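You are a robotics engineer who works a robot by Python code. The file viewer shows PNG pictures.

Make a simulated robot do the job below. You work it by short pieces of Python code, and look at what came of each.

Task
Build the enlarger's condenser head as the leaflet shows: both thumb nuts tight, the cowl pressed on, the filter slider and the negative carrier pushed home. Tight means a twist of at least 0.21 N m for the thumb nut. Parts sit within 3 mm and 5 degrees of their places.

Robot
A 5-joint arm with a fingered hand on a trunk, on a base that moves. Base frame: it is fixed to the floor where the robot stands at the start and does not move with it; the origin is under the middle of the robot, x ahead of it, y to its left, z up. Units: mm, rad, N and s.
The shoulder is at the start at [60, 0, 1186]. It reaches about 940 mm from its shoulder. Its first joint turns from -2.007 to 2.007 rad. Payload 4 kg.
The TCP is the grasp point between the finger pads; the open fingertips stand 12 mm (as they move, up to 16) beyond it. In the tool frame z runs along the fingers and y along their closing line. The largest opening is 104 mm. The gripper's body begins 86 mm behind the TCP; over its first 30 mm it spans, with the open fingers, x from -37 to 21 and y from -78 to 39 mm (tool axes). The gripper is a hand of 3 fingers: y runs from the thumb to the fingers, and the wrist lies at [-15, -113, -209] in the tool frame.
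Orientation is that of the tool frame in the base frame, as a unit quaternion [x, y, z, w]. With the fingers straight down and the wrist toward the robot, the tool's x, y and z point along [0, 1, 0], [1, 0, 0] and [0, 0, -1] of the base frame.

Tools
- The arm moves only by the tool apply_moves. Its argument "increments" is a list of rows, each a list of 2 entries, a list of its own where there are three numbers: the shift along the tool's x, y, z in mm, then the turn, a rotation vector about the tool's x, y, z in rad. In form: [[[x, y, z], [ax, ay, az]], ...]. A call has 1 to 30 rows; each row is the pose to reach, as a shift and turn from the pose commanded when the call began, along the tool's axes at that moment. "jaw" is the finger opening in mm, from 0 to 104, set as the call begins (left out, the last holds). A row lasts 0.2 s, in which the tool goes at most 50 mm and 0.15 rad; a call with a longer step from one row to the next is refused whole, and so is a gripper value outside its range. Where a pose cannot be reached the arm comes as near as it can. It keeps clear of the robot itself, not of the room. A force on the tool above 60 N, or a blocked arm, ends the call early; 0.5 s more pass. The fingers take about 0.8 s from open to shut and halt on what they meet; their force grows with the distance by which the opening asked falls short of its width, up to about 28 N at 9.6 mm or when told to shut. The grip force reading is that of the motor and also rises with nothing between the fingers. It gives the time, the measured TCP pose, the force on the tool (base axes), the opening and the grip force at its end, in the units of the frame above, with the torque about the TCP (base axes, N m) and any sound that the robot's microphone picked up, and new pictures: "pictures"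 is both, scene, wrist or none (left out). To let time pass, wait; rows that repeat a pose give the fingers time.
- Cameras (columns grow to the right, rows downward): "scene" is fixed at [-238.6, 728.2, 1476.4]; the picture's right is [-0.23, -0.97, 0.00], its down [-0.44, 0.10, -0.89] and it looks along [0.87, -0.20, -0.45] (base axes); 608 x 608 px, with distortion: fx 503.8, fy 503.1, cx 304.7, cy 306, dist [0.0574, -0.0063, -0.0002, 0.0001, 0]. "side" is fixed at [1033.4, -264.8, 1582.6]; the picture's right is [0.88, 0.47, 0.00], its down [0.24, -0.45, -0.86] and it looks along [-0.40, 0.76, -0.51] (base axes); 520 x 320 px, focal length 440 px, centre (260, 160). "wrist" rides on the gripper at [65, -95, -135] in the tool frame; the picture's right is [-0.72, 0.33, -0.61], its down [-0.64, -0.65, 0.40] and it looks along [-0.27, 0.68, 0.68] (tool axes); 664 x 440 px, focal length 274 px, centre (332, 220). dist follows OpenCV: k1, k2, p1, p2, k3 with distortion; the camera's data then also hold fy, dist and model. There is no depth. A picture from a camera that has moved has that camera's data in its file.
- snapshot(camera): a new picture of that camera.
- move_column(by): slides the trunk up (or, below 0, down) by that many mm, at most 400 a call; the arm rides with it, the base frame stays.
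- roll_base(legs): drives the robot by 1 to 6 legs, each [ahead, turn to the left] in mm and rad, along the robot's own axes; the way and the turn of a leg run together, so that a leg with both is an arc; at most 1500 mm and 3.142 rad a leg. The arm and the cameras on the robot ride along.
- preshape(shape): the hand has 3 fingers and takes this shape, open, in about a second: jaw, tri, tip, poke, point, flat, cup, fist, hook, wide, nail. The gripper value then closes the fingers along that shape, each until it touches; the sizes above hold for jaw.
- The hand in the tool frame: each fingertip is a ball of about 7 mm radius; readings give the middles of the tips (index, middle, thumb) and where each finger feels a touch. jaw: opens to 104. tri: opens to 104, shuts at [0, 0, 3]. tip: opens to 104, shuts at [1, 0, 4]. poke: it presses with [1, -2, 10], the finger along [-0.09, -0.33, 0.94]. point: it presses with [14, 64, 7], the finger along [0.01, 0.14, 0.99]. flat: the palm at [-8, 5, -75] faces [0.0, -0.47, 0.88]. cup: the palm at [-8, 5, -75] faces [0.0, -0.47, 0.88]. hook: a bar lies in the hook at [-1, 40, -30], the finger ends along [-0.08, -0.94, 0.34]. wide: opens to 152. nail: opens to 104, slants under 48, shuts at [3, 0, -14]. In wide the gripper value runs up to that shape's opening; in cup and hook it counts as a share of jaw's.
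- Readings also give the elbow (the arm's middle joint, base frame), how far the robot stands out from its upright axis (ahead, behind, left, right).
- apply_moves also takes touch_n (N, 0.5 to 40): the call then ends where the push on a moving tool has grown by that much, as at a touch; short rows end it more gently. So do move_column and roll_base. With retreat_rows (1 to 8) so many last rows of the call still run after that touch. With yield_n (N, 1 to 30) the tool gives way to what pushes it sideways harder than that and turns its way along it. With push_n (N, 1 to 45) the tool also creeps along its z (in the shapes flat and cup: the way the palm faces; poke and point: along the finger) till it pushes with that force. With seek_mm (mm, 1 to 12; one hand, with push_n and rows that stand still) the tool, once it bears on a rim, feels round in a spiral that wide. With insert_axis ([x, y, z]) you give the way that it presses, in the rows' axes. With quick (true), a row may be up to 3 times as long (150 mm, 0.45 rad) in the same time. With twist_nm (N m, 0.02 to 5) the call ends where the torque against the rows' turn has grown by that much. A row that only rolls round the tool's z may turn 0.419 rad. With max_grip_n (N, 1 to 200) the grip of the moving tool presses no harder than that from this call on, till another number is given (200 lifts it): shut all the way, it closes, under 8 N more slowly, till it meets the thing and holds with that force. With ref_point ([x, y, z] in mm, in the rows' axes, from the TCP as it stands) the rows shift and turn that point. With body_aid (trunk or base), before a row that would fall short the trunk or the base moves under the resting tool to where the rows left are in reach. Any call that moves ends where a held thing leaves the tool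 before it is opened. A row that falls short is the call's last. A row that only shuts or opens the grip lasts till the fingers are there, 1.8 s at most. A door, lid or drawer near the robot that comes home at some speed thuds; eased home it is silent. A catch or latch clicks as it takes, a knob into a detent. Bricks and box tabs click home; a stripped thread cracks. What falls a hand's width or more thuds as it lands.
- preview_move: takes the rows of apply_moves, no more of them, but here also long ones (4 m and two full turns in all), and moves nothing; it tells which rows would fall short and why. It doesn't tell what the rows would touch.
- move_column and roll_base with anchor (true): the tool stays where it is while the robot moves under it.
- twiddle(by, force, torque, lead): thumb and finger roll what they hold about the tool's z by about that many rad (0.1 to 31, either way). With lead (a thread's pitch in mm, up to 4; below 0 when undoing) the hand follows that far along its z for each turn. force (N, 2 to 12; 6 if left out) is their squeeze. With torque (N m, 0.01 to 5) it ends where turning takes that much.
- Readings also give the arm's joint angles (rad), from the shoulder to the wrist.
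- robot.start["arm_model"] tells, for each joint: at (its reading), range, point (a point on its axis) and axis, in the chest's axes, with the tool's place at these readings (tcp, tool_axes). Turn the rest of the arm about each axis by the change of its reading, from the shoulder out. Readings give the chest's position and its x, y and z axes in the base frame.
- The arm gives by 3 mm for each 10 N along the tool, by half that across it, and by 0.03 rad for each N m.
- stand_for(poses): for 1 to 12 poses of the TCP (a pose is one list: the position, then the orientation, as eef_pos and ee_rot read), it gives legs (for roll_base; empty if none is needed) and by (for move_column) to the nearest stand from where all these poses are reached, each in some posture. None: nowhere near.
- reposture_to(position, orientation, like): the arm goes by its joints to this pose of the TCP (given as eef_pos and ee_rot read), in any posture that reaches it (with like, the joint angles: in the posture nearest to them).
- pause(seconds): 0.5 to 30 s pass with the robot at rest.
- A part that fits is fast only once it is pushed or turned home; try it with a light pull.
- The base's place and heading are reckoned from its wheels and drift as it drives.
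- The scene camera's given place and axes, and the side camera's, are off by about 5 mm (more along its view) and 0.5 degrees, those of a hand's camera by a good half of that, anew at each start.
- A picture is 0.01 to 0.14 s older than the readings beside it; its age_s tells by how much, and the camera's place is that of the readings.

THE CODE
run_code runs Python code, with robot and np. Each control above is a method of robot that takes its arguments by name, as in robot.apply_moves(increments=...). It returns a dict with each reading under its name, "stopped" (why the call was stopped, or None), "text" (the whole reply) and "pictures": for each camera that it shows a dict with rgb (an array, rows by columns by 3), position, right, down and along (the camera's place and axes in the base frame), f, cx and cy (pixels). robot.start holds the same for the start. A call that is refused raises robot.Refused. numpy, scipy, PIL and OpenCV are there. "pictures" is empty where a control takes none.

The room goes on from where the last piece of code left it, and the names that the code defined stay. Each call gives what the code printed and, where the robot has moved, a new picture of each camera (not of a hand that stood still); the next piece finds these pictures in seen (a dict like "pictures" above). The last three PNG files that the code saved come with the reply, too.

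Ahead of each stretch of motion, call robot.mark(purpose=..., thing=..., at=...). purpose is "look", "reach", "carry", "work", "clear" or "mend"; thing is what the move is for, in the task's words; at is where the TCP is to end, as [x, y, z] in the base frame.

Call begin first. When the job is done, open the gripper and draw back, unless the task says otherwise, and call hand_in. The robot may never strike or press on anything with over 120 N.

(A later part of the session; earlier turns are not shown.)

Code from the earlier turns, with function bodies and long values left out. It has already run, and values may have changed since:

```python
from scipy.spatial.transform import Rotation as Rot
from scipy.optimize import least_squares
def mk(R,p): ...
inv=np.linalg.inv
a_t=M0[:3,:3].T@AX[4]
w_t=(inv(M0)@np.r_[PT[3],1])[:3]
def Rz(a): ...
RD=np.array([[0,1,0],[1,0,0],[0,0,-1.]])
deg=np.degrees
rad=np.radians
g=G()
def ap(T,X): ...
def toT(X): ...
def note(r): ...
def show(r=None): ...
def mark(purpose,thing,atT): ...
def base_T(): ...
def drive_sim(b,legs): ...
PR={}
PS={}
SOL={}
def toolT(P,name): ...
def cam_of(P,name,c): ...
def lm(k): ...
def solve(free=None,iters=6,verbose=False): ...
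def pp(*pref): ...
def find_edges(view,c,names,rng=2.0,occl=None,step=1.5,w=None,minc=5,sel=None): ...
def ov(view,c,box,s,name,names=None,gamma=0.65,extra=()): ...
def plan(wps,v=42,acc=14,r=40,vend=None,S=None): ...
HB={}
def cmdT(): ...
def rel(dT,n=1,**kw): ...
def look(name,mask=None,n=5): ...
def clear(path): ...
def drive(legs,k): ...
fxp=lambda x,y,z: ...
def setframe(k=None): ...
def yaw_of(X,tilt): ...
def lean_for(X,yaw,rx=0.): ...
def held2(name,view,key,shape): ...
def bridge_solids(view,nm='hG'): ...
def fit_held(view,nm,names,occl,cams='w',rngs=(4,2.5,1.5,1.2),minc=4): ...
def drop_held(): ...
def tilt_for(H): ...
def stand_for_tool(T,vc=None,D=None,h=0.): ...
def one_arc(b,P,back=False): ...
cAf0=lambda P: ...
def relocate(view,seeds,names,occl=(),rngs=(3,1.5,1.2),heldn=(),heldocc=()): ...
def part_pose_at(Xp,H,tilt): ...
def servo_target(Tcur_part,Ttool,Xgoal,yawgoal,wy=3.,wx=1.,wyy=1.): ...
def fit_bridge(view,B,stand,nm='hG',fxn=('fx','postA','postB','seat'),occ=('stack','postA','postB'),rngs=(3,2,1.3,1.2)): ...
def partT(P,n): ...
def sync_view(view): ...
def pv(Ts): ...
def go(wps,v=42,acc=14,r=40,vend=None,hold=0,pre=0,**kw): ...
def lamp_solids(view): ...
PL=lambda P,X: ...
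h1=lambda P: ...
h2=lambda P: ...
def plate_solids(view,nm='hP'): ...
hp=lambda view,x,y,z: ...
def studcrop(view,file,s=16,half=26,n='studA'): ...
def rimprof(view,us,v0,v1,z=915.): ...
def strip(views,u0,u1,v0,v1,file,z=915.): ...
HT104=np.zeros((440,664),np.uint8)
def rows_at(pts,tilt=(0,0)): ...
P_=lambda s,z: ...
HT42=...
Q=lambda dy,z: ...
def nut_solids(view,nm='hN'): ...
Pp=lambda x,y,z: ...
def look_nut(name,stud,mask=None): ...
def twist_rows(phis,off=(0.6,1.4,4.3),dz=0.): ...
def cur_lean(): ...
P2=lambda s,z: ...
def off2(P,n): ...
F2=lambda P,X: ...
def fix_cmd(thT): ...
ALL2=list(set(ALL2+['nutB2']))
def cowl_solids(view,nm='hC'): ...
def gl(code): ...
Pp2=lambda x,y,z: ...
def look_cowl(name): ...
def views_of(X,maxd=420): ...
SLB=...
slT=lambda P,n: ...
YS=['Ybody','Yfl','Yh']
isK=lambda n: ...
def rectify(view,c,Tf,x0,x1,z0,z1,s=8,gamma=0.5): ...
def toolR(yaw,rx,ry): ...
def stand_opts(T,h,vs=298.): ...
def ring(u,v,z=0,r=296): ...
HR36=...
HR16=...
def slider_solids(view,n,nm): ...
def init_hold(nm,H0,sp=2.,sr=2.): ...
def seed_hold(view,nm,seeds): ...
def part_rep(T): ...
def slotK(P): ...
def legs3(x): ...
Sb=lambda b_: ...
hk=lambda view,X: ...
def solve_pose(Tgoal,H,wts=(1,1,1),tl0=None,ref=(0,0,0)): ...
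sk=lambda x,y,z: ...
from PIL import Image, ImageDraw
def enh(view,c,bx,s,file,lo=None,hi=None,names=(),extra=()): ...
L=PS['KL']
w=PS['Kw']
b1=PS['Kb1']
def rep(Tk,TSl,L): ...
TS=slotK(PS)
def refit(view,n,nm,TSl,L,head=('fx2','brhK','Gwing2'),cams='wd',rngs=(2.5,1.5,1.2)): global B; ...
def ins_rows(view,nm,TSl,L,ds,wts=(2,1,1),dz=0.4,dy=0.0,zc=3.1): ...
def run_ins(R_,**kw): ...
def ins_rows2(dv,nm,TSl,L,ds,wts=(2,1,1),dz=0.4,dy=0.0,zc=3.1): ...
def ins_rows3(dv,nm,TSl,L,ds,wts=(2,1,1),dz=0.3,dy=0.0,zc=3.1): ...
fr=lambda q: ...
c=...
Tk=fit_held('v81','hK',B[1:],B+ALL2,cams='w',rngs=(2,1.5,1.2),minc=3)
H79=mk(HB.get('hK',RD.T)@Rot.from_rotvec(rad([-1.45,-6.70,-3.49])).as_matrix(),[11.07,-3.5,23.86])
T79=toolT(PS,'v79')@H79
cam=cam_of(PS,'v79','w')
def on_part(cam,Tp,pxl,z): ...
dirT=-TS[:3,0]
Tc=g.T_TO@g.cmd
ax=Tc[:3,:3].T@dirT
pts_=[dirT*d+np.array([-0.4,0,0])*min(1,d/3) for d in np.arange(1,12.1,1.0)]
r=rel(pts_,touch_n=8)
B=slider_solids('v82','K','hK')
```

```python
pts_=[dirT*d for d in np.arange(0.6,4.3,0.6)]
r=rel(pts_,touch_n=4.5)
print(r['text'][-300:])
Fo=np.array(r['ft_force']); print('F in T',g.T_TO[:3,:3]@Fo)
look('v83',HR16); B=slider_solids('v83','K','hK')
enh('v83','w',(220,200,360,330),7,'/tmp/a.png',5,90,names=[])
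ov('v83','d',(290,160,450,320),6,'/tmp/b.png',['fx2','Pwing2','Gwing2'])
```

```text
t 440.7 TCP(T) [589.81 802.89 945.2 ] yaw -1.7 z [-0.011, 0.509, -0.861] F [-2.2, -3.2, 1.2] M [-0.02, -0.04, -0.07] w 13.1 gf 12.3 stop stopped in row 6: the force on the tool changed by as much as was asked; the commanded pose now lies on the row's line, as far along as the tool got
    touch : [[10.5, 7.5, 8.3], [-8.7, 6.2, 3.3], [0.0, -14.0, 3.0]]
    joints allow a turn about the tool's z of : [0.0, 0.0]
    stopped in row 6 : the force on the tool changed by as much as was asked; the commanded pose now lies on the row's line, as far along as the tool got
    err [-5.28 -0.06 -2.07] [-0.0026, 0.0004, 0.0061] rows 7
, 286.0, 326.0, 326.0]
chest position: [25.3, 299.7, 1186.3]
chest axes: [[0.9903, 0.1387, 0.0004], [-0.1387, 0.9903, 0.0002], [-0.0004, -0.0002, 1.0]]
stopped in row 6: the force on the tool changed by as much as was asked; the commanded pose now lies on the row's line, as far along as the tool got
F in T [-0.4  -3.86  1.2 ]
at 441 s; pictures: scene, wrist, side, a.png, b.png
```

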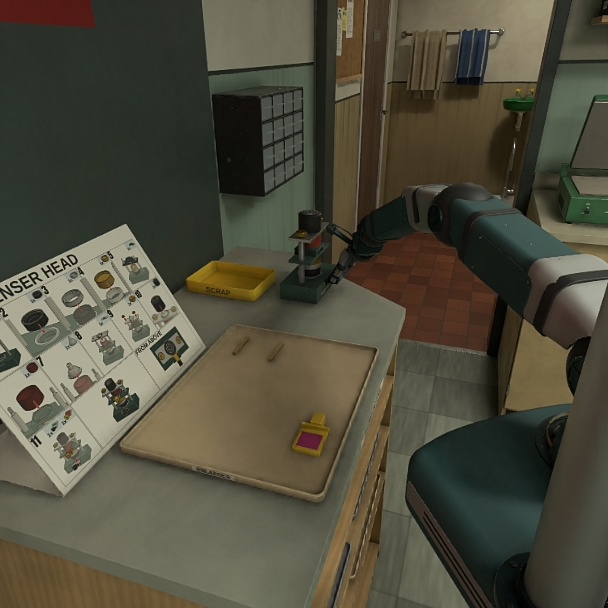

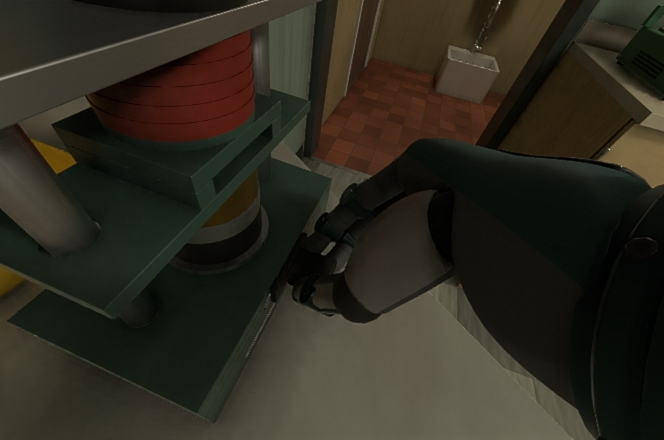

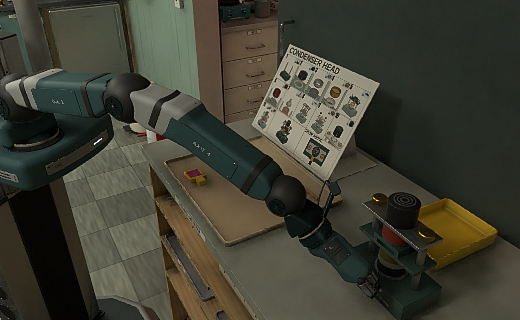

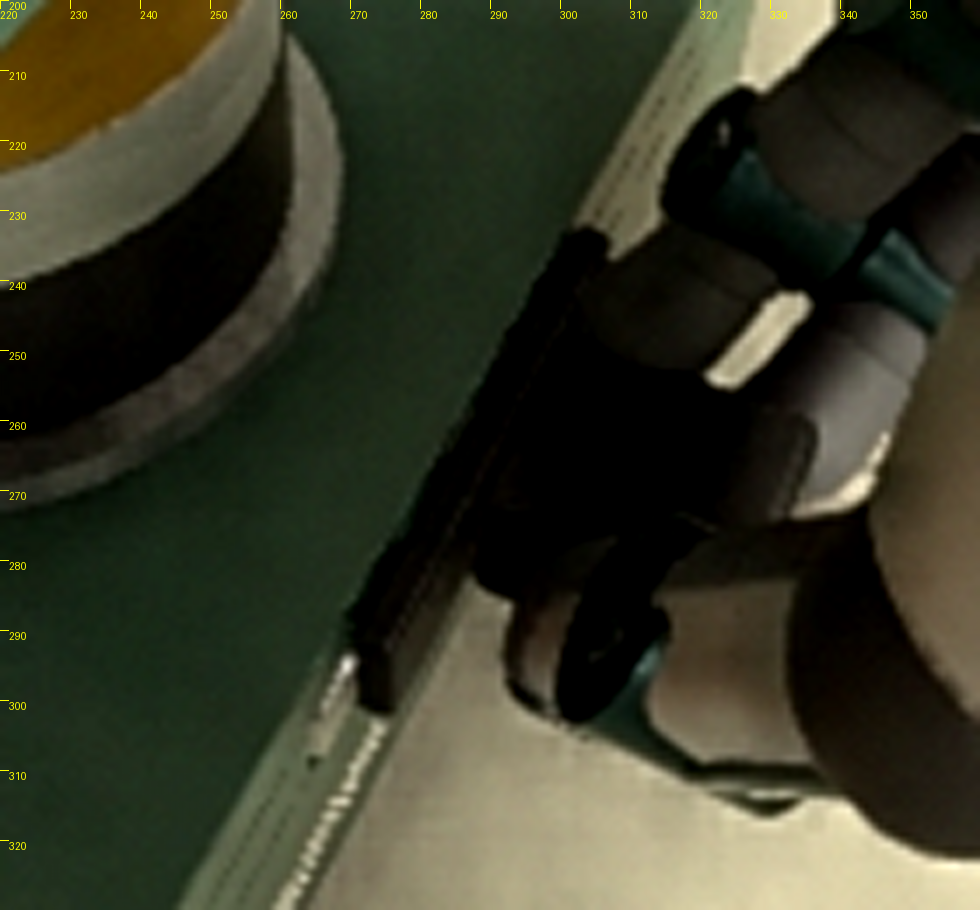

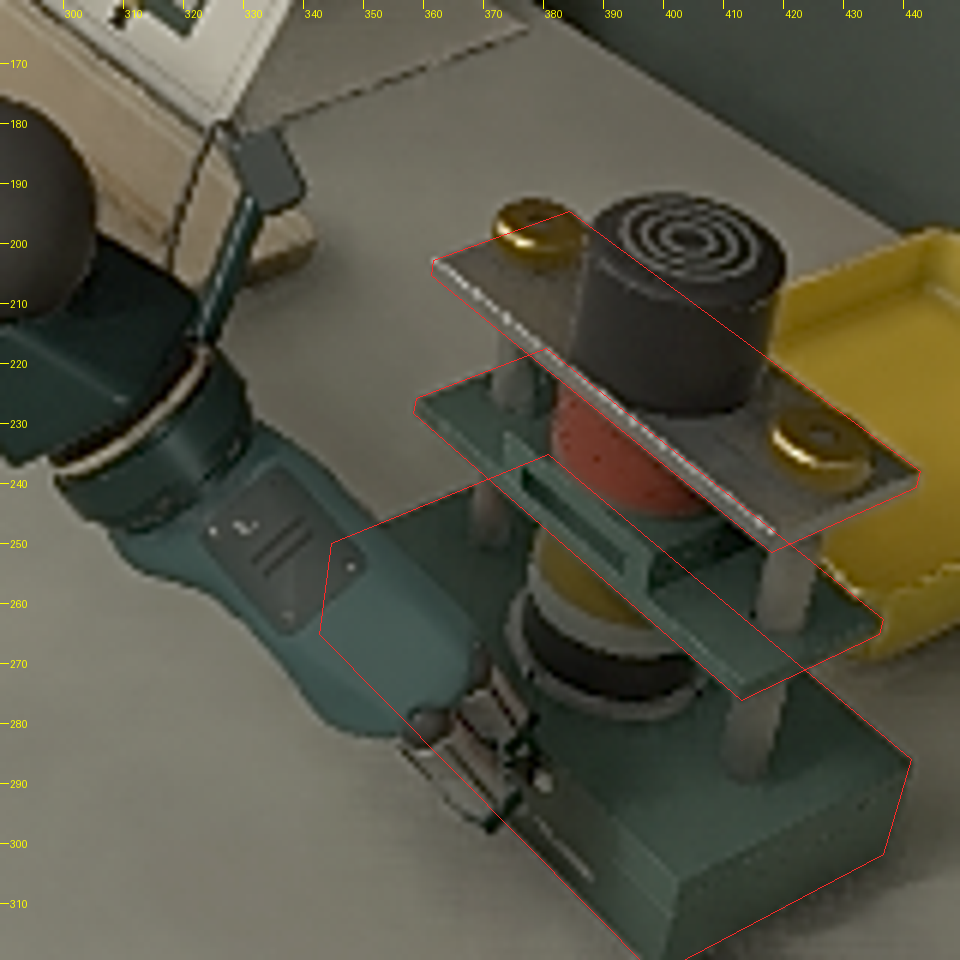

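```python
print(a_t,w_t)
seen_=set()
for l in g.log:
    if l.get('shape')=='tip':
        k_=round(l['gripper_width']/5)
        if k_ not in seen_: seen_.add(k_); print(l['gripper_width'],l['fingertips'])
```

```text
[-0.   0.6  0.8] [ -15.06 -113.45 -209.24]
99.9 [[-0.2, 59.1, 1.3], [-9.1, -3.5, -43.0], [0.2, -59.5, 0.9]]
31.7 [[-0.4, 20.6, 2.8], [-9.5, -3.7, -47.9], [0.3, -21.5, 2.4]]
41.8 [[0.4, 27.8, 4.6], [-8.8, -3.1, -47.3], [-0.4, -28.5, 3.1]]
43.9 [[0.4, 27.8, 4.6], [-8.8, -3.1, -47.3], [0.3, -29.3, 3.5]]
23.0 [[0.9, 18.8, 3.8], [-8.9, -2.7, -51.3], [0.0, -17.6, 3.2]]
22.4 [[0.9, 18.8, 3.8], [-8.7, -2.0, -58.3], [0.0, -17.6, 3.2]]
16.6 [[3.2, -0.2, -1.8], [-8.8, -2.7, -59.2], [14.5, 7.2, -6.5]]
4.4 [[1.3, 7.9, 2.7], [-8.4, -4.8, -52.1], [9.6, 8.0, -2.2]]
2.0 [[2.8, 0.0, 0.5], [-9.4, -2.4, -59.6], [11.9, 10.3, -3.6]]
at 441 s; pictures: none, as the robot has not moved
```

```python
TY=slT(PS,'Y'); print(np.round(TY,2))
print([k for k in SOL if 'brh' in k]); print(np.round(SOL['brhA2'](PS),1)); print(np.round(SOL['Gblock2'](PS),1))
print({k:round(PS[k],2) for k in PS if k.startswith(('br','G'))})
TG=mk(np.eye(3),[0,0,0]); 
Gf=np.array([F2(PS,ap(off2(PS,'G2')@partT(PS,'G'),X)) for X in [[0,0,0],[1,0,0],[0,1,0],[0,0,1]]]); print(Gf[0],Gf[1:]-Gf[0])
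for ry in (30,35,40,45):
  for rx in (0,):
    Rk=toolR(TY[:3,:3][0,0]*0+PS['Ya']+90,rx,ry)
    Tp=mk(Rk,ap(TY,[17,0,11])-Rk@np.array([0.4,0,3.3]))
    Hh=inv(Tp)@TY
    print('ry',ry,'x',np.round(Rk[:,0],2),'y',np.round(Rk[:,1],2),'TCP',np.round(Tp[:3,3],1))
    for h in (30,45,60,90):
        b_,D_,q_,e_=stand_opts(Tp,h,295); print('   pick h',h,np.round(b_[:2]),round(D_),np.round(deg(q_)),round(e_,2))
    TSY=mk(Rz(rad(-91.5)),[587.5,846,1008.2])
    for h in (0,20,40,85):
        Tg=TSY@mk(np.eye(3),[35,0,0])@inv(Hh)
        b_,D_,q_,e_=stand_opts(Tg,h,295); print('   ins h',h,np.round(b_[:2]),round(D_),np.round(deg(q_)),round(e_,2))
```

```text
[[  1.    -0.02   0.    42.06]
 [  0.02   1.     0.   687.52]
 [  0.     0.     1.   905.  ]
 [  0.     0.     0.     1.  ]]
['brh1', 'brh2', 'brh1@v15', 'brh2@v15', 'brh1@v16', 'brh2@v16', 'brh1@v17', 'brh2@v17', 'brh1@v18', 'brh2@v18', 'brh1@v19', 'brh2@v19', 'brh1@v20', 'brh2@v20', 'brh1@v21', 'brh2@v21', 'brh1@v39', 'brh2@v39', 'brh1@v40', 'brh2@v40', 'brh1@v41', 'brh2@v41', 'brh1@v42', 'brh2@v42', 'brh1@v43', 'brh2@v43', 'brh1@v44', 'brh2@v44', 'brhn@v50', 'brhn@v51', 'brhn@v52', 'brhn@v61', 'brhn@v62', 'brhA2', 'brhn@v63', 'brhn@v65', 'brhK']
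[[ 532.1  876.5 1080.8]
 [ 532.1  876.9 1080.8]
 [ 532.   877.4 1080.8]
 [ 531.9  877.8 1080.8]
 [ 531.7  878.2 1080.8]
 [ 531.5  878.6 1080.8]
 [ 531.3  879.  1080.8]
 [ 531.   879.4 1080.8]
 [ 530.7  879.7 1080.8]
 [ 530.4  880.  1080.8]
 [ 530.   880.2 1080.8]
 [ 529.6  880.4 1080.8]
 [ 529.2  880.6 1080.8]
 [ 528.8  880.7 1080.8]
 [ 528.4  880.8 1080.8]
 [ 527.9  880.9 1080.8]
 [ 527.5  880.8 1080.8]
 [ 527.   880.8 1080.8]
 [ 526.6  880.7 1080.8]
 [ 526.2  880.5 1080.8]
 [ 525.8  880.3 1080.8]
 [ 525.4  880.1 1080.8]
 [ 525.1  879.8 1080.8]
 [ 524.7  879.5 1080.8]
 [ 524.4  879.2 1080.8]
 [ 524.2  878.8 1080.8]
 [ 524.   878.4 1080.8]
 [ 523.8  878.  1080.8]
 [ 523.7  877.6 1080.8]
 [ 523.6  877.2 1080.8]
 [ 523.6  876.7 1080.8]
 [ 523.6  876.3 1080.8]
 [ 523.6  875.8 1080.8]
 [ 523.7  875.4 1080.8]
 [ 523.9  875.  1080.8]
 [ 524.1  874.6 1080.8]
 [ 524.3  874.2 1080.8]
 [ 524.6  873.9 1080.8]
 [ 524.9  873.5 1080.8]
 [ 525.2  873.2 1080.8]
 [ 525.6  873.  1080.8]
 [ 526.   872.8 1080.8]
 [ 526.4  872.6 1080.8]
 [ 526.8  872.5 1080.8]
 [ 527.3  872.4 1080.8]
 [ 527.7  872.4 1080.8]
 [ 528.1  872.4 1080.8]
 [ 528.6  872.4 1080.8]
 [ 529.   872.5 1080.8]
 [ 529.4  872.7 1080.8]
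 [ 529.8  872.9 1080.8]
 [ 530.2  873.1 1080.8]
 [ 530.6  873.4 1080.8]
 [ 530.9  873.7 1080.8]
 [ 531.2  874.  1080.8]
 [ 531.4  874.4 1080.8]
 [ 531.6  874.8 1080.8]
 [ 531.8  875.2 1080.8]
 [ 531.9  875.6 1080.8]
 [ 532.   876.1 1080.8]]
[[ 556.4  905.  1007.3]
 [ 555.   847.4 1007.7]
 [ 620.   845.8 1007.6]
 [ 621.4  903.5 1007.1]
 [ 556.5  905.2 1025. ]
 [ 555.1  847.5 1025.5]
 [ 620.   845.9 1025.3]
 [ 621.4  903.6 1024.9]]
{'brassu': np.float64(154.4), 'brassv': np.float64(897.6), 'brassr': np.float64(27.0), 'brassh': np.float64(21.0), 'bru': np.float64(178.37), 'brv': np.float64(772.95), 'bra': np.float64(1.11), 'brw': np.float64(28.85), 'brl': np.float64(75.13), 'brz0': np.float64(908.82), 'brz1': np.float64(915.28), 'brb': np.float64(32.5), 'brz2': np.float64(930.0), 'brhr': np.float64(7.88), 'brH1_x': np.float64(178.97), 'brH1_y': np.float64(712.29), 'brH1_z': np.float64(916.11), 'brH2_x': np.float64(176.9), 'brH2_y': np.float64(832.09), 'brH2_z': np.float64(916.01), 'brK1_x': np.float64(208.42), 'brK1_y': np.float64(698.18), 'brK1_z': np.float64(915.1), 'brK2_x': np.float64(151.28), 'brK2_y': np.float64(697.07), 'brK2_z': np.float64(912.68), 'brK3_x': np.float64(148.63), 'brK3_y': np.float64(846.83), 'brK3_z': np.float64(915.22), 'brC_x': np.float64(179.17), 'brC_y': np.float64(772.66), 'brC_z': np.float64(935.71), 'brassb': np.float64(908.0), 'brasst': np.float64(927.0), 'Gu': np.float64(586.93), 'Gv': np.float64(879.14), 'Gz': np.float64(1000.99), 'Ga': np.float64(-89.34), 'Grx': np.float64(-0.14), 'Gry': np.float64(-0.43), 'G2u': np.float64(0.47), 'G2v': np.float64(0.79), 'G2a': np.float64(-0.51)}
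[ 588.19  875.36 1000.99] [[-0.02 -1.    0.01]
 [ 1.   -0.02 -0.  ]
 [ 0.    0.01  1.  ]]
ry 30 x [-0.87 -0.01  0.5 ] y [-0.02  1.    0.  ] TCP [ 61.1 687.8 918.7]
   pick h 30 [301. 295.] 465 [-94.  36. 138. -40.  44.] 0.02
   pick h 45 [302. 295.] 450 [-79.  35. 141. -42.  44.] 0.0
   pick h 60 [308. 295.] 439 [-64.  35. 143. -43.  44.] 0.01
   pick h 90 [332. 295.] 429 [-34.  34. 144. -45.  44.] 0.03
   ins h 0 [-201.  295.] 881 [-32.  83.  12.  36.  44.] 19.32
   ins h 20 [-164.  295.] 842 [-12.  70.  37.  26.  44.] 0.03
   ins h 40 [-125.  295.] 808 [ 8. 60. 56. 17. 44.] 0.04
   ins h 85 [-51. 295.] 768 [53. 53. 71. 10. 44.] 0.02
ry 35 x [-0.82 -0.01  0.57] y [-0.02  1.    0.  ] TCP [ 61.3 687.8 918.5]
   pick h 30 [341. 295.] 491 [-98.  38. 135. -42.  49.] 0.02
   pick h 45 [341. 295.] 476 [-83.  38. 138. -44.  49.] 0.0
   pick h 60 [345. 295.] 464 [-68.  37. 140. -46.  49.] 0.01
   pick h 90 [369. 295.] 453 [-38.  37. 141. -48.  49.] 0.03
   ins h 0 [-101.  295.] 800 [-36.  57.  64.  10.  49.] 0.03
   ins h 20 [-69. 295.] 765 [-16.  51.  76.   4.  49.] 0.04
   ins h 40 [-33. 295.] 734 [ 4. 47. 85. -1. 49.] 0.04
   ins h 85 [ 37. 295.] 698 [49. 42. 94. -5. 49.] 0.02
ry 40 x [-0.77 -0.01  0.64] y [-0.02  1.    0.  ] TCP [ 61.5 687.8 918.3]
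   pick h 30 [378. 295.] 517 [-101.   41.  131.  -45.   54.] 0.02
   pick h 45 [377. 295.] 501 [-86.  41. 134. -47.  54.] 0.01
   pick h 60 [381. 295.] 488 [-71.  40. 136. -49.  54.] 0.01
   pick h 90 [404. 295.] 478 [-41.  40. 138. -50.  54.] 0.03
   ins h 0 [-28. 295.] 744 [-39.  48.  85.  -5.  54.] 0.03
   ins h 20 [  1. 295.] 712 [-19.  44.  94.  -9.  54.] 0.04
   ins h 40 [ 33. 295.] 683 [  1.  40. 101. -13.  54.] 0.04
   ins h 85 [100. 295.] 649 [ 46.  36. 108. -17.  54.] 0.03
ry 45 x [-0.71 -0.01  0.71] y [-0.02  1.    0.  ] TCP [ 61.7 687.8 918.1]
   pick h 30 [413. 295.] 543 [-104.   45.  128.  -48.   59.] 0.02
   pick h 45 [411. 295.] 526 [-89.  44. 131. -50.  59.] 0.01
   pick h 60 [414. 295.] 512 [-74.  43. 133. -52.  59.] 0.01
   pick h 90 [436. 295.] 501 [-44.  43. 135. -54.  59.] 0.03
   ins h 0 [ 26. 295.] 705 [-42.  43.  98. -16.  59.] 0.03
   ins h 20 [ 52. 295.] 674 [-22.  39. 105. -20.  59.] 0.04
   ins h 40 [ 83. 295.] 647 [ -2.  36. 111. -23.  59.] 0.04
   ins h 85 [148. 295.] 615 [ 43.  33. 118. -26.  59.] 0.03
at 441 s; pictures: none, as the robot has not moved
```

```python
print({k:round(PS[k]) for k in PS if k.startswith('lf')})
LEAN=38
Rk=toolR(PS['Ya']+90,0,LEAN); Tp=mk(Rk,ap(TY,[17,0,11])-Rk@np.array([0.4,0,3.3]))
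bp,D_,q_,e_=stand_opts(Tp,45,294); print(bp,D_,deg(q_))
b=base_T(); print(b[:2],deg(b[2]))
def f(x):
    legs=[[0,x[0]],[x[1],0],[110,x[2]]]; return (drive_sim(b,legs)[-1]-bp)*[1,1,300]
x=least_squares(f,[-0.72,400,0.85]).x; legs=[[0,float(x[0])],[float(x[1]),0],[110,float(x[2])]]; path=drive_sim(b,legs); print(legs,clear(path),path[-1])
S0=b[:2]+60*np.array([np.cos(b[2]),np.sin(b[2])])
az=b[2]+rad(58); Ptr=np.r_[S0+470*np.array([np.cos(az),np.sin(az)]),1050]; print(Ptr)
print([np.round(ap(Sb(b_)@inv(Sb(b)),Ptr)).tolist() for b_ in path[::10]])
p0=cmdT(); wps=[list(p0+[-0.5,-32,6])+list(g.tilt),[540,720,1010,0,rad(34)],[250,740,1050,0,rad(LEAN)],list(Ptr)+[0,rad(LEAN)]]
Ts,tl=plan(wps,v=45,acc=9,r=60); print(len(Ts),pv(Ts)[:100])
for T in Ts: print(np.round(toT(T[:3,3])),end=' ')
```

```text
{'lfBL_x': -193, 'lfBL_y': 988, 'lfBL_z': 904, 'lfBR_x': 230, 'lfBR_y': 993, 'lfBR_z': 903, 'lfTR_x': 228, 'lfTR_y': 1142, 'lfTR_z': 1165}
[363.61 294.     0.79] 492.18113328547344 [-85.11  39.6  135.29 -45.87  52.39]
[-129.67  283.47] 36.607750096431225
[[0, -0.7072318250041004], [394.2891231079967, 0], [110, 0.8537042174715522]] 317.5245728043164 [363.61 294.     0.79]
[-119.26  787.73 1050.  ]
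[[-119.0, 788.0, 1050.0], [-31.0, 778.0, 1050.0], [55.0, 753.0, 1050.0], [134.0, 713.0, 1050.0], [206.0, 660.0, 1050.0], [304.0, 653.0, 1050.0], [403.0, 647.0, 1050.0], [501.0, 640.0, 1050.0], [599.0, 633.0, 1050.0], [539.0, 697.0, 1050.0], [467.0, 746.0, 1050.0], [386.0, 779.0, 1050.0], [300.0, 794.0, 1050.0]]
22 every row is in reach
[590. 796. 947.] [587. 781. 952.] [577. 762. 965.] [560. 741. 986.] [ 526.  726. 1007.] [ 483.  724. 1018.] [ 439.  727. 1024.] [ 395.  730. 1030.] [ 351.  733. 1036.] [ 307.  736. 1042.] [ 262.  740. 1047.] [ 218.  744. 1050.] [ 173.  750. 1050.] [ 129.  756. 1050.] [  85.  761. 1050.] [  40.  767. 1050.] [  -4.  773. 1050.] [ -45.  778. 1050.] [ -77.  782. 1050.] [-100.  785. 1050.] [-114.  787. 1050.] [-119.  788. 1050.]
at 441 s; pictures: scene, wrist, side
```

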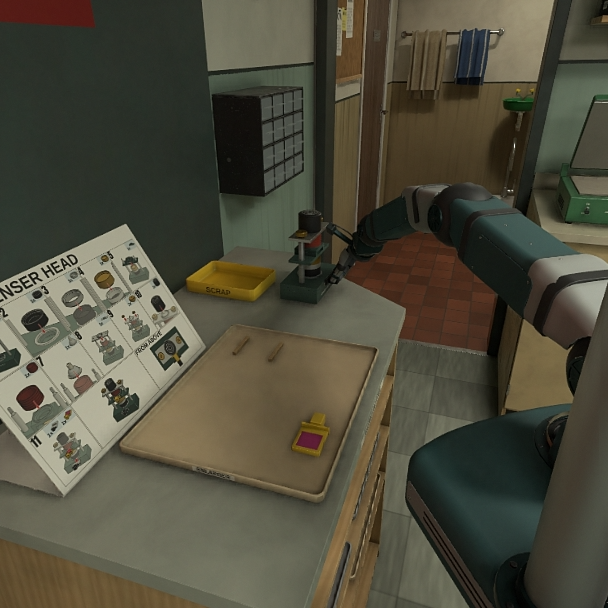

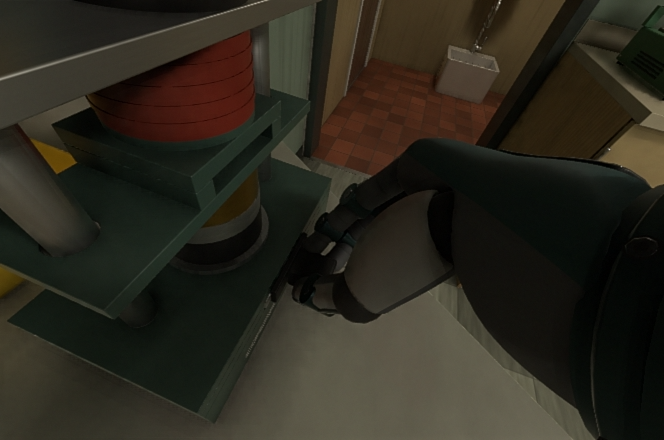

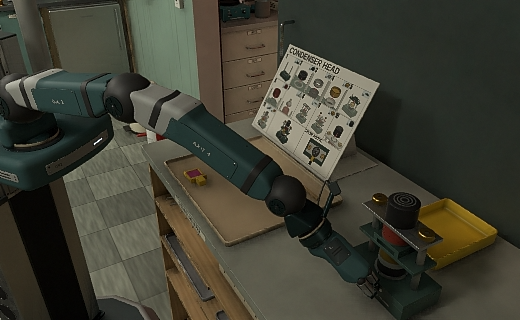

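```python
mark('clear','negative carrier',Ptr)
r=go(wps,v=45,acc=9,r=60,pre=3,jaw=38)
look('v84',HR36)
ov('v84','d',(290,160,450,320),6,'/tmp/b.png',['fx2','Pwing2','Gwing2'])
SOL['KflH']=lambda P:np.array([ap(slotK(P),X) for X in SLB['fl'](P,'K')]); SOL['KhH']=lambda P:np.array([ap(slotK(P),X) for X in SLB['h'](P,'K')])
enh('v84','d',(335,250,415,320),12,'/tmp/c.png',names=['KflH','KhH'])
ov('v84','s',(270,190,400,320),7,'/tmp/a.png',['KflH','KhH'])
```

```text
t 446.1 TCP(T) [-119.92  783.73 1049.3 ] yaw 51.2 z [-0.478, 0.388, -0.788] F [-0.2, -1.0, 0.6] M [0.0, -0.01, 0.03] w 38.1 gf 0.0 stop None
    joints allow a turn about the tool's z of : [0.0, 0.0]
    err [-2.02 -3.51 -0.69] [0.0013, -0.0003, -0.0065] rows 25
at 446 s; pictures: scene, wrist, side, b.png, c.png, a.png
```

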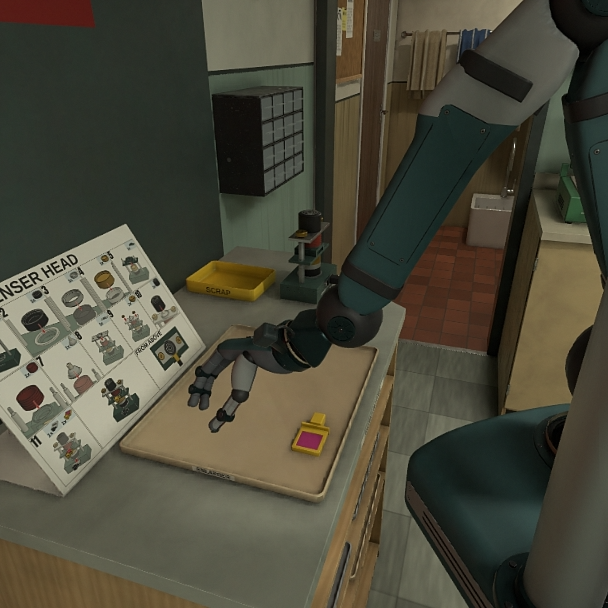

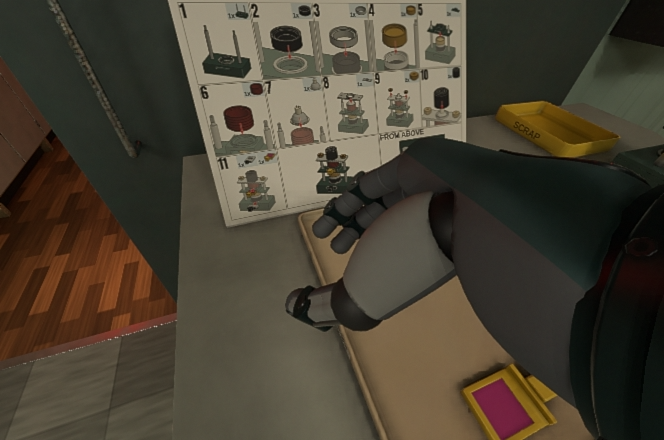

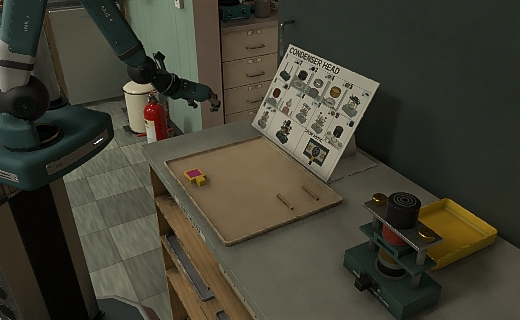

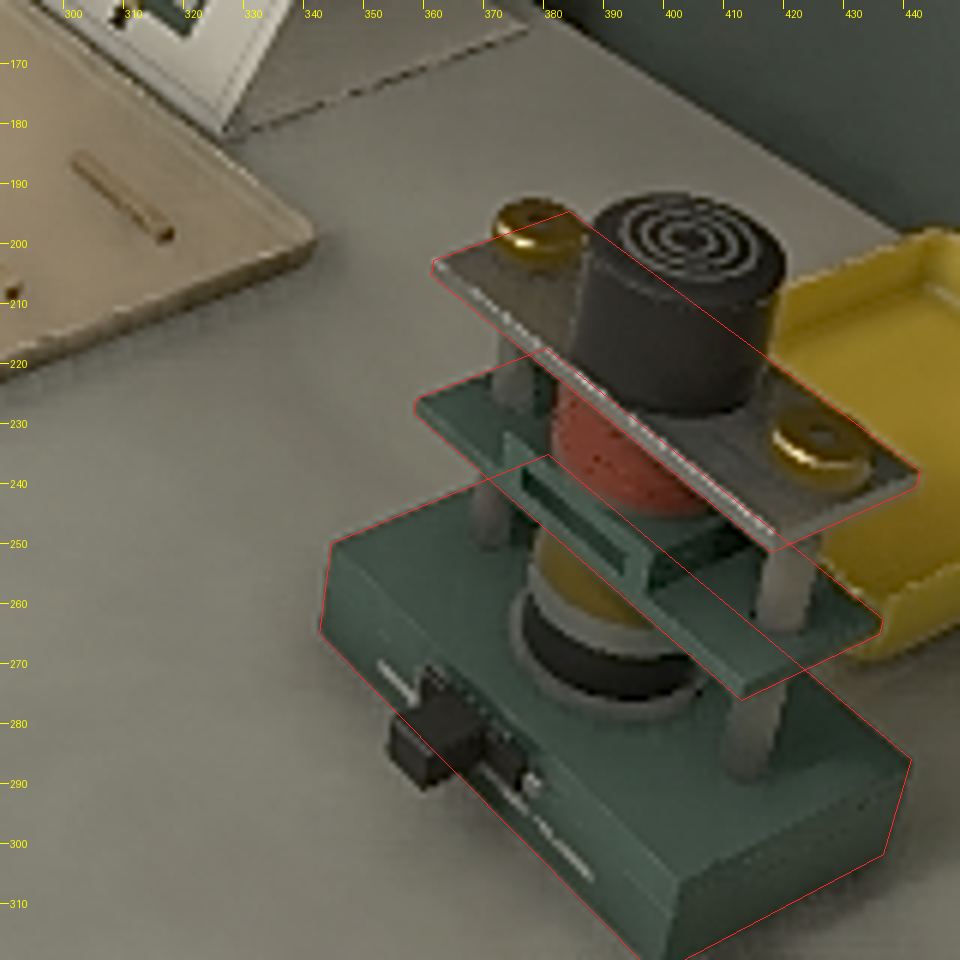

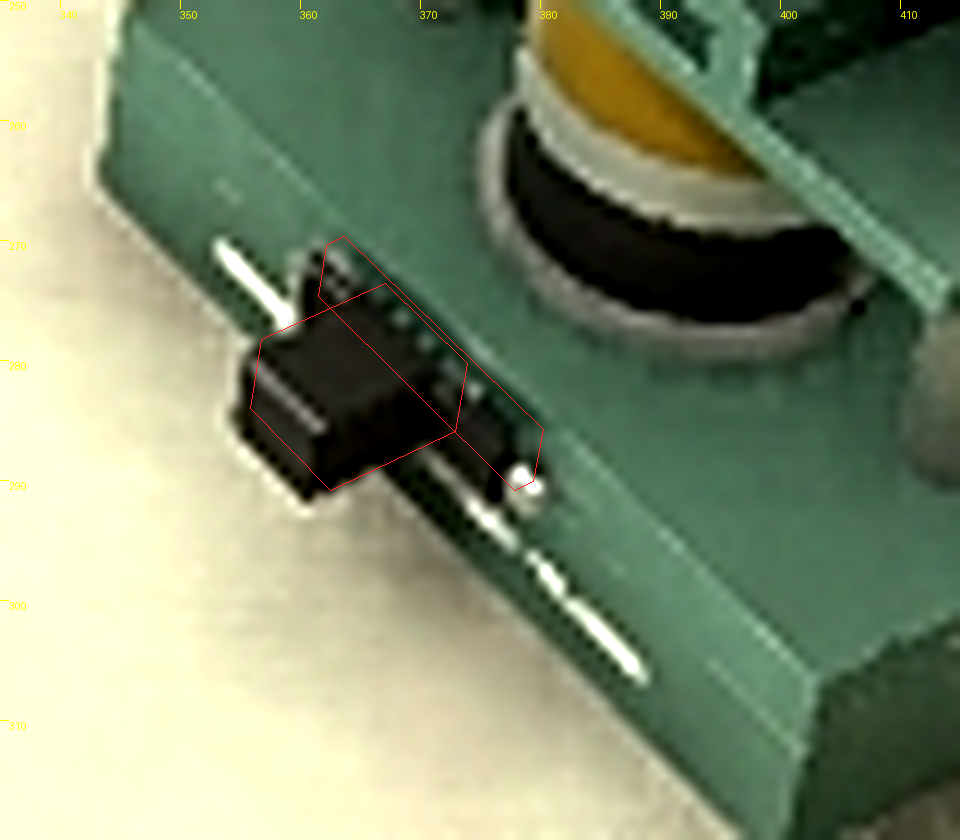

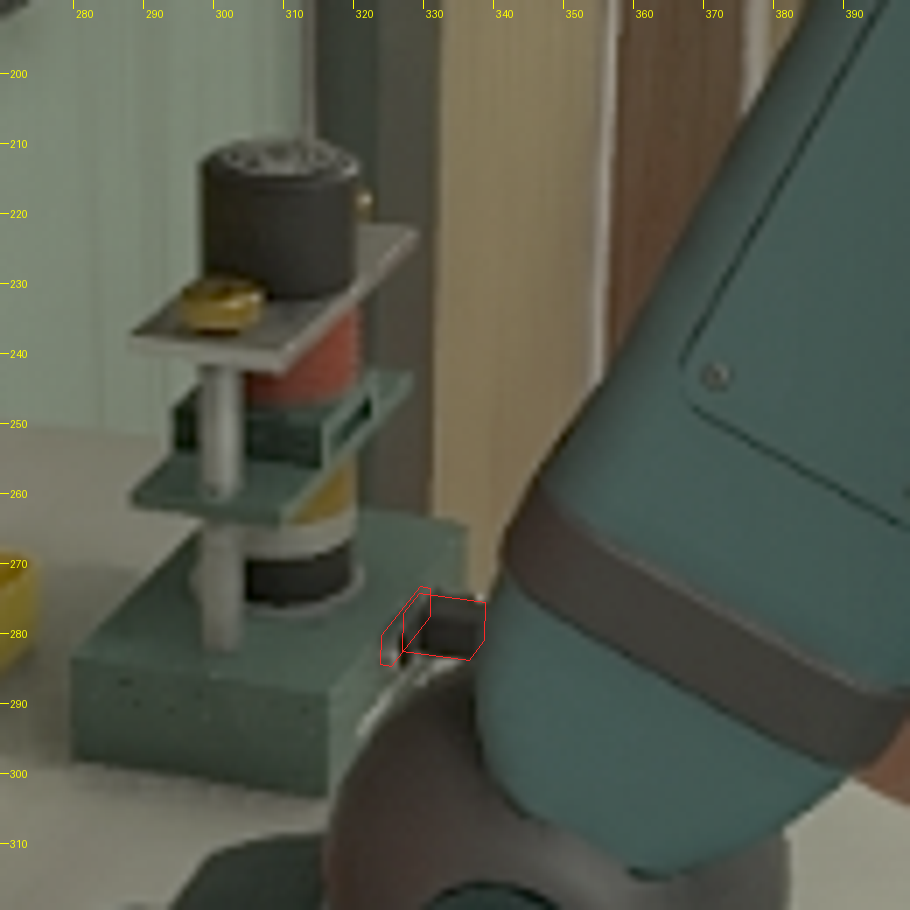

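```python
ims=[]
for v_ in ['v81','v82','v83','v84']:
    enh(v_,'d',(350,262,394,302),12,'/tmp/t.png',5,110,names=['KflH','brhK'] if v_=='v84' else ['brhK']); ims.append(Image.open('/tmp/t.png').copy())
W_,H_=ims[0].size; I=Image.new('RGB',(2*W_,2*H_))
for i,im in enumerate(ims): I.paste(im,((i%2)*W_,(i//2)*H_))
I.save('/tmp/a.png')
cam=cam_of(PS,'v84','d'); 
for dx in (0,5,10): print(cam.proj(np.array([ap(TS,[dx,w,b1]),ap(TS,[dx+30,-10,16.2]),ap(TS,[dx+30,10,0.6])])).round(1).tolist())
```

```text
[[381.4, 289.4], [356.7, 278.3], [362.5, 290.9]]
[[379.4, 290.3], [354.7, 279.2], [360.5, 291.9]]
[[377.4, 291.3], [352.7, 280.2], [358.4, 292.8]]
at 446 s; pictures: t.png, a.png
```

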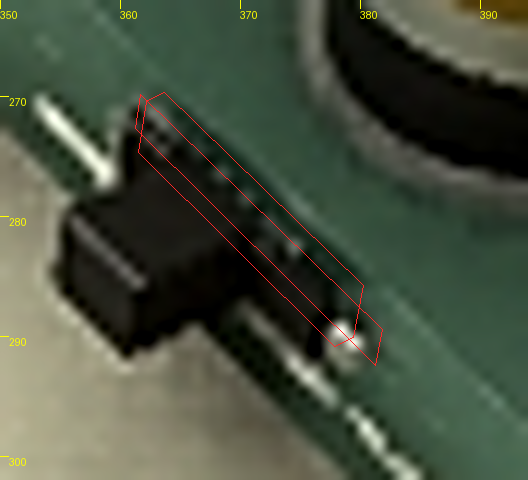

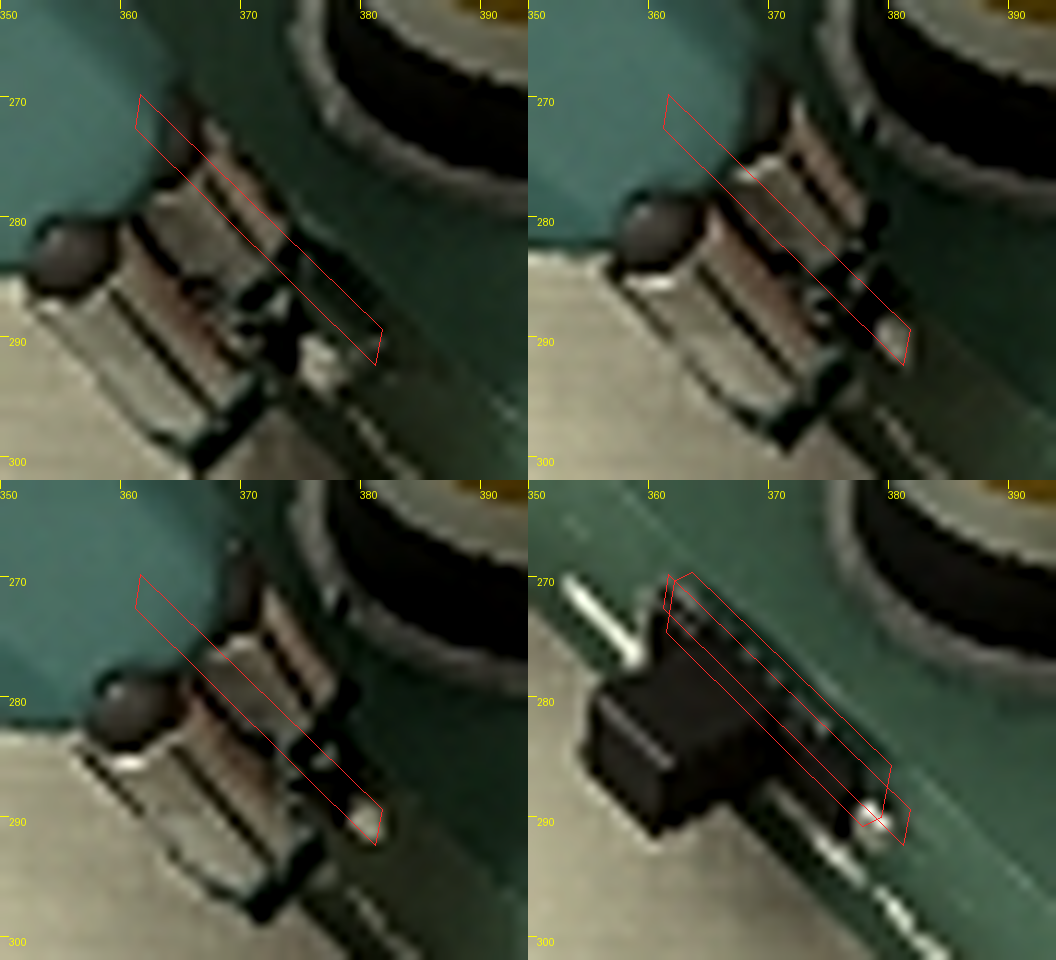

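```python
b=base_T()
bp[1]=291.5; bp=stand_for_tool(Tp,vc=291.5,h=rad(45))
x=least_squares(f,[-0.72,400,0.85]).x; legs=[[0,float(x[0])],[float(x[1]),0],[110,float(x[2])]]; path=drive_sim(b,legs); print(legs,clear(path),path[-1])
mark('reach','filter slider',Tp[:3,3])
r=drive(legs,9)
r=note(robot.preshape(shape='tip')); show()
look('v85',HT104)
ov('v85','w',(0,0,664,440),1.5,'/tmp/a.png',YS+['fx2'])
```

```text
[[0, -0.7131808662565537], [396.47034335130826, 0], [110, 0.8597522504010732]] 320.02975897571156 [365.71 291.5    0.79]
t 452.9 TCP(T) [ 309.34  783.63 1048.  ] yaw 57.7 z [-0.518, 0.33, -0.789] F [-0.1, -0.1, 0.1] M [0.04, -0.04, -0.01] w 38.1 gf 0.0 stop None
base [358.5  288.76] 43.23113739689716 [374.0, 286.0, 423.0, 326.0]
t 453.8 TCP(T) [ 309.42  783.68 1047.9 ] yaw 57.7 z [-0.518, 0.33, -0.789] F [0.4, -0.1, -0.6] M [-0.01, -0.04, -0.02] w 99.8 gf 0.1 stop None
at 454 s; pictures: scene, wrist, side, a.png
```

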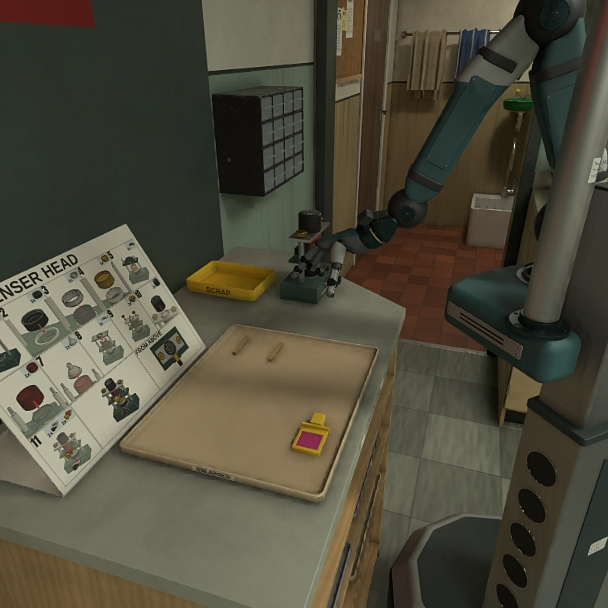

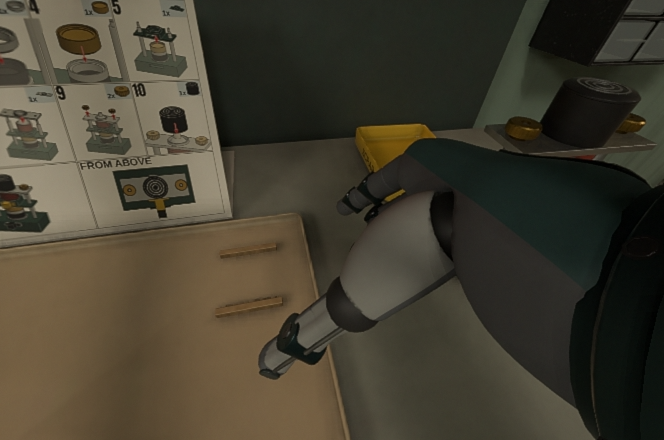

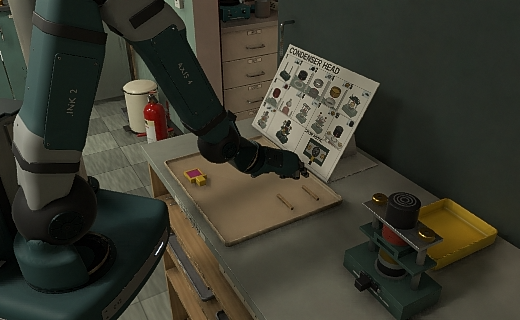

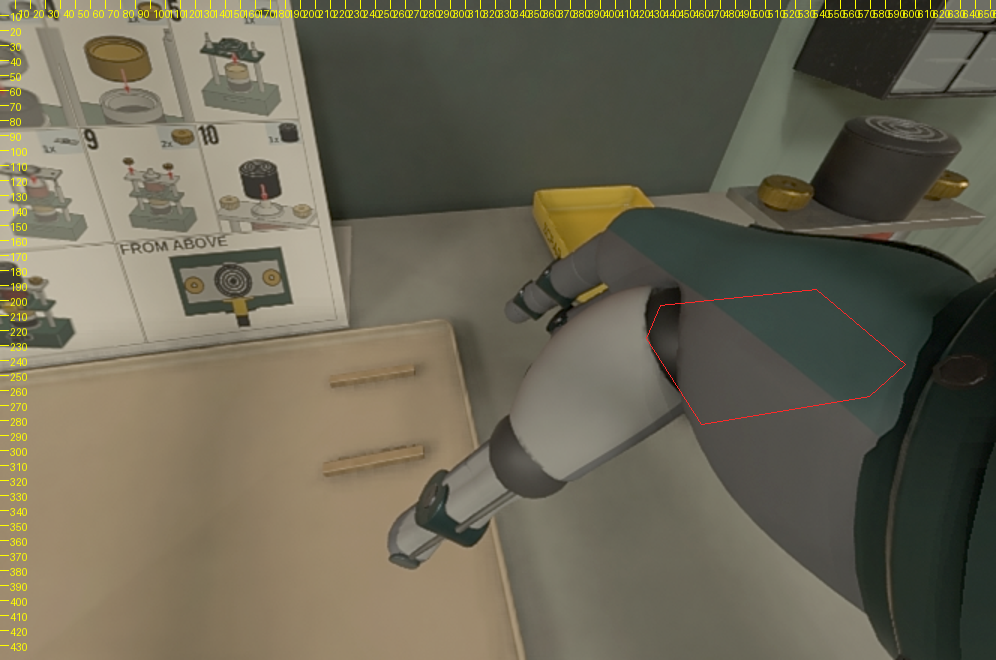

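```python
print(ALL2); print([k for k in SOL if '@' not in k])
ov('v85','w',(440,50,664,190),4.5,'/tmp/a.png',['Pwing2','nutA2','nutB2'])
ov('v85','w',(180,180,340,340),6,'/tmp/b.png',[],extra=[lm('lfBR')(PS)])
```

```text
['stack2', 'Gwing2', 'Gblock2', 'postA2', 'Pwing2', 'Pcollar2', 'fx2', 'R2', 'postB2', 'nutA2', 'nutB2']
['black', 'brass', 'ring', 'red', 'cowl', 'nut1', 'nut2', 'lamp', 'neck', 'brwing', 'brblock', 'brh1', 'brh2', 'plate', 'fiwin', 'fx', 'postA', 'postB', 'studA', 'studB', 'seat', 'stack', 'ringtop', 'Gwing', 'Gblock', 'R', 'pltop', 'Pwing', 'Pcollar', 'n1', 'nutA', 'fx2', 'postA2', 'postB2', 'studA2', 'studB2', 'nutA2', 'stack2', 'R2', 'Pwing2', 'Pcollar2', 'Gwing2', 'Gblock2', 'brhA2', 'nutB', 'nutB2', 'Kbody', 'Kfl', 'Kh', 'Ybody', 'Yfl', 'Yh', 'brhK', 'KflH', 'KhH']
at 454 s; pictures: a.png, b.png
```

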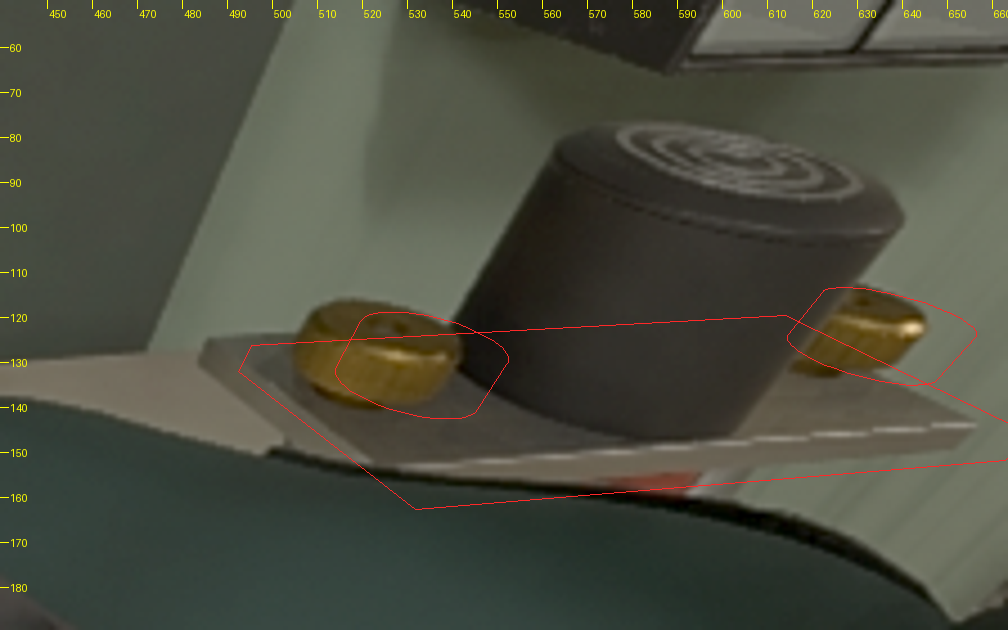

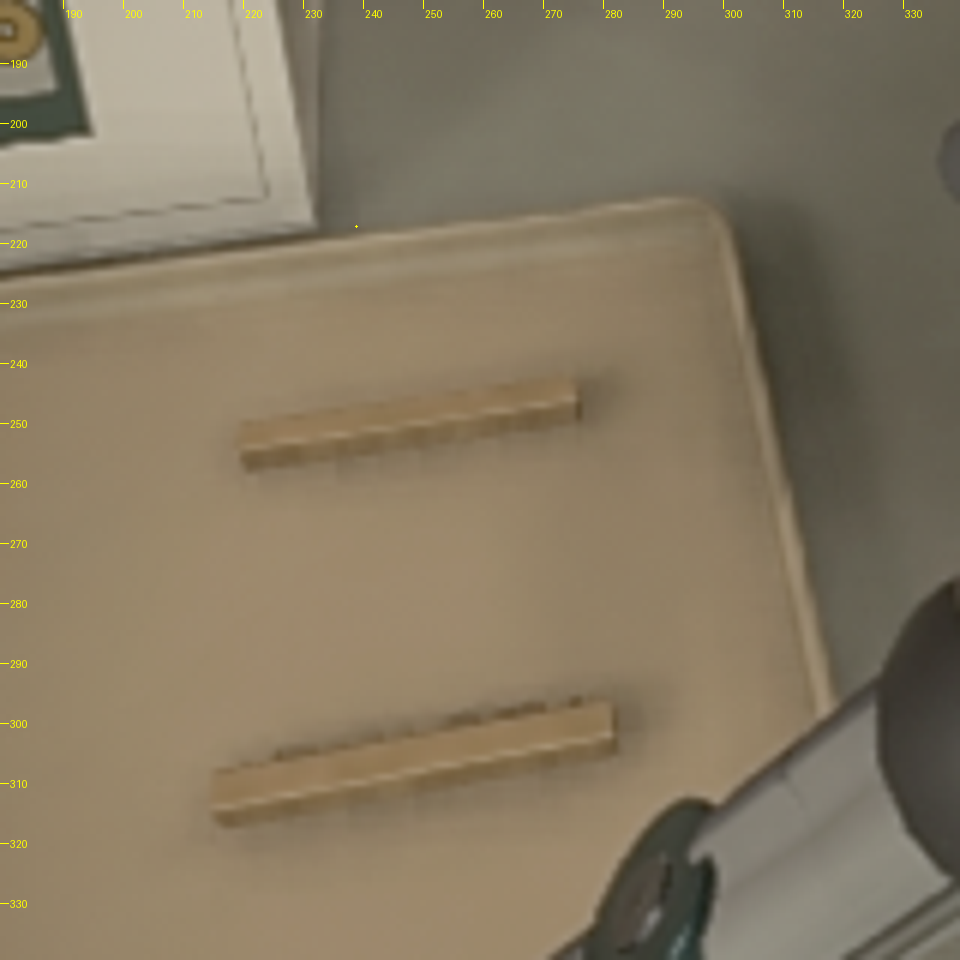

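```python
Xp=SOL['Pwing2'](PS); top=Xp[Xp[:,2]>1063]; print(top)
def corner(su,sv): 
    i=int(np.argmax(su*top[:,0]+sv*top[:,1])); X=top[i].copy(); return lambda P:X
drop_held()
seeds=[(lm('lfBR'),(232.5,217.3)),(corner(-1,1),(486,125)),(corner(-1,-1),(523,152.5)),(corner(1,-1),(657,144))]
relocate('v85',seeds,['Pwing2','nutA2'],occl=ALL2,rngs=(2,1.5))
b=base_T(); print(b[:2],deg(b[2]),cmdT())
x,T=solve_pose(TY,inv(Tp)@TY,(1,1,1),tl0=rad(np.array([0,38])),ref=(17,0,11)); print(x[:3],deg(x[3:])); rep(T,TY,PS['YL'])
```

```text
[[ 513.61  905.76 1065.86]
 [ 511.89  847.79 1065.86]
 [ 661.82  843.33 1065.86]
 [ 663.54  901.31 1065.86]]
seed res [ 0.6 -0.9 -0.7 -0.2  0.9  1.9 -0.8 -0.1 -0.3]
{'Pwing2': 92, 'nutA2': 61}
o9u=19.12(2.06)  o9v=-18.38(1.17)  o9a=-3.09(0.23)
base [369.08 282.75] 43.45 clear 329
[369.08 282.75] 43.44729676191321 [ 317.89  777.5  1048.  ]
[ 61.4  687.8  918.36] [-0.13 37.87]
origin [ 0.   0.1 -0. ] nose [-51.8   0.2  -0.2] rotvec(roll,pitch,yaw) [ 0.1 -0.1 -0.2]
at 454 s; pictures: none, as the robot has not moved
```

```python
xg=x.copy()
pre=list(xg[:3]+[8,0,32])+list(xg[3:])
mark('reach','filter slider',xg[:3])
r=go([list(xg[:3]+[30,8,75])+list(xg[3:]),pre],v=42,acc=12,r=60,jaw=42)
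look('v86',HT42)
ov('v86','w',(150,150,450,400),3.4,'/tmp/a.png',YS)
```

```text
t 456.9 TCP(T) [ 69.17 686.19 949.1 ] yaw 90.1 z [-0.61, 0.001, -0.792] F [-0.6, 0.4, 0.3] M [0.02, 0.0, 0.02] w 42.9 gf 0.1 stop None
    joints allow a turn about the tool's z of : [0.0, 0.0]
    err [-0.59 -1.61  1.13] [0.0011, -0.0046, -0.0017] rows 10
at 457 s; pictures: scene, wrist, side, a.png
```

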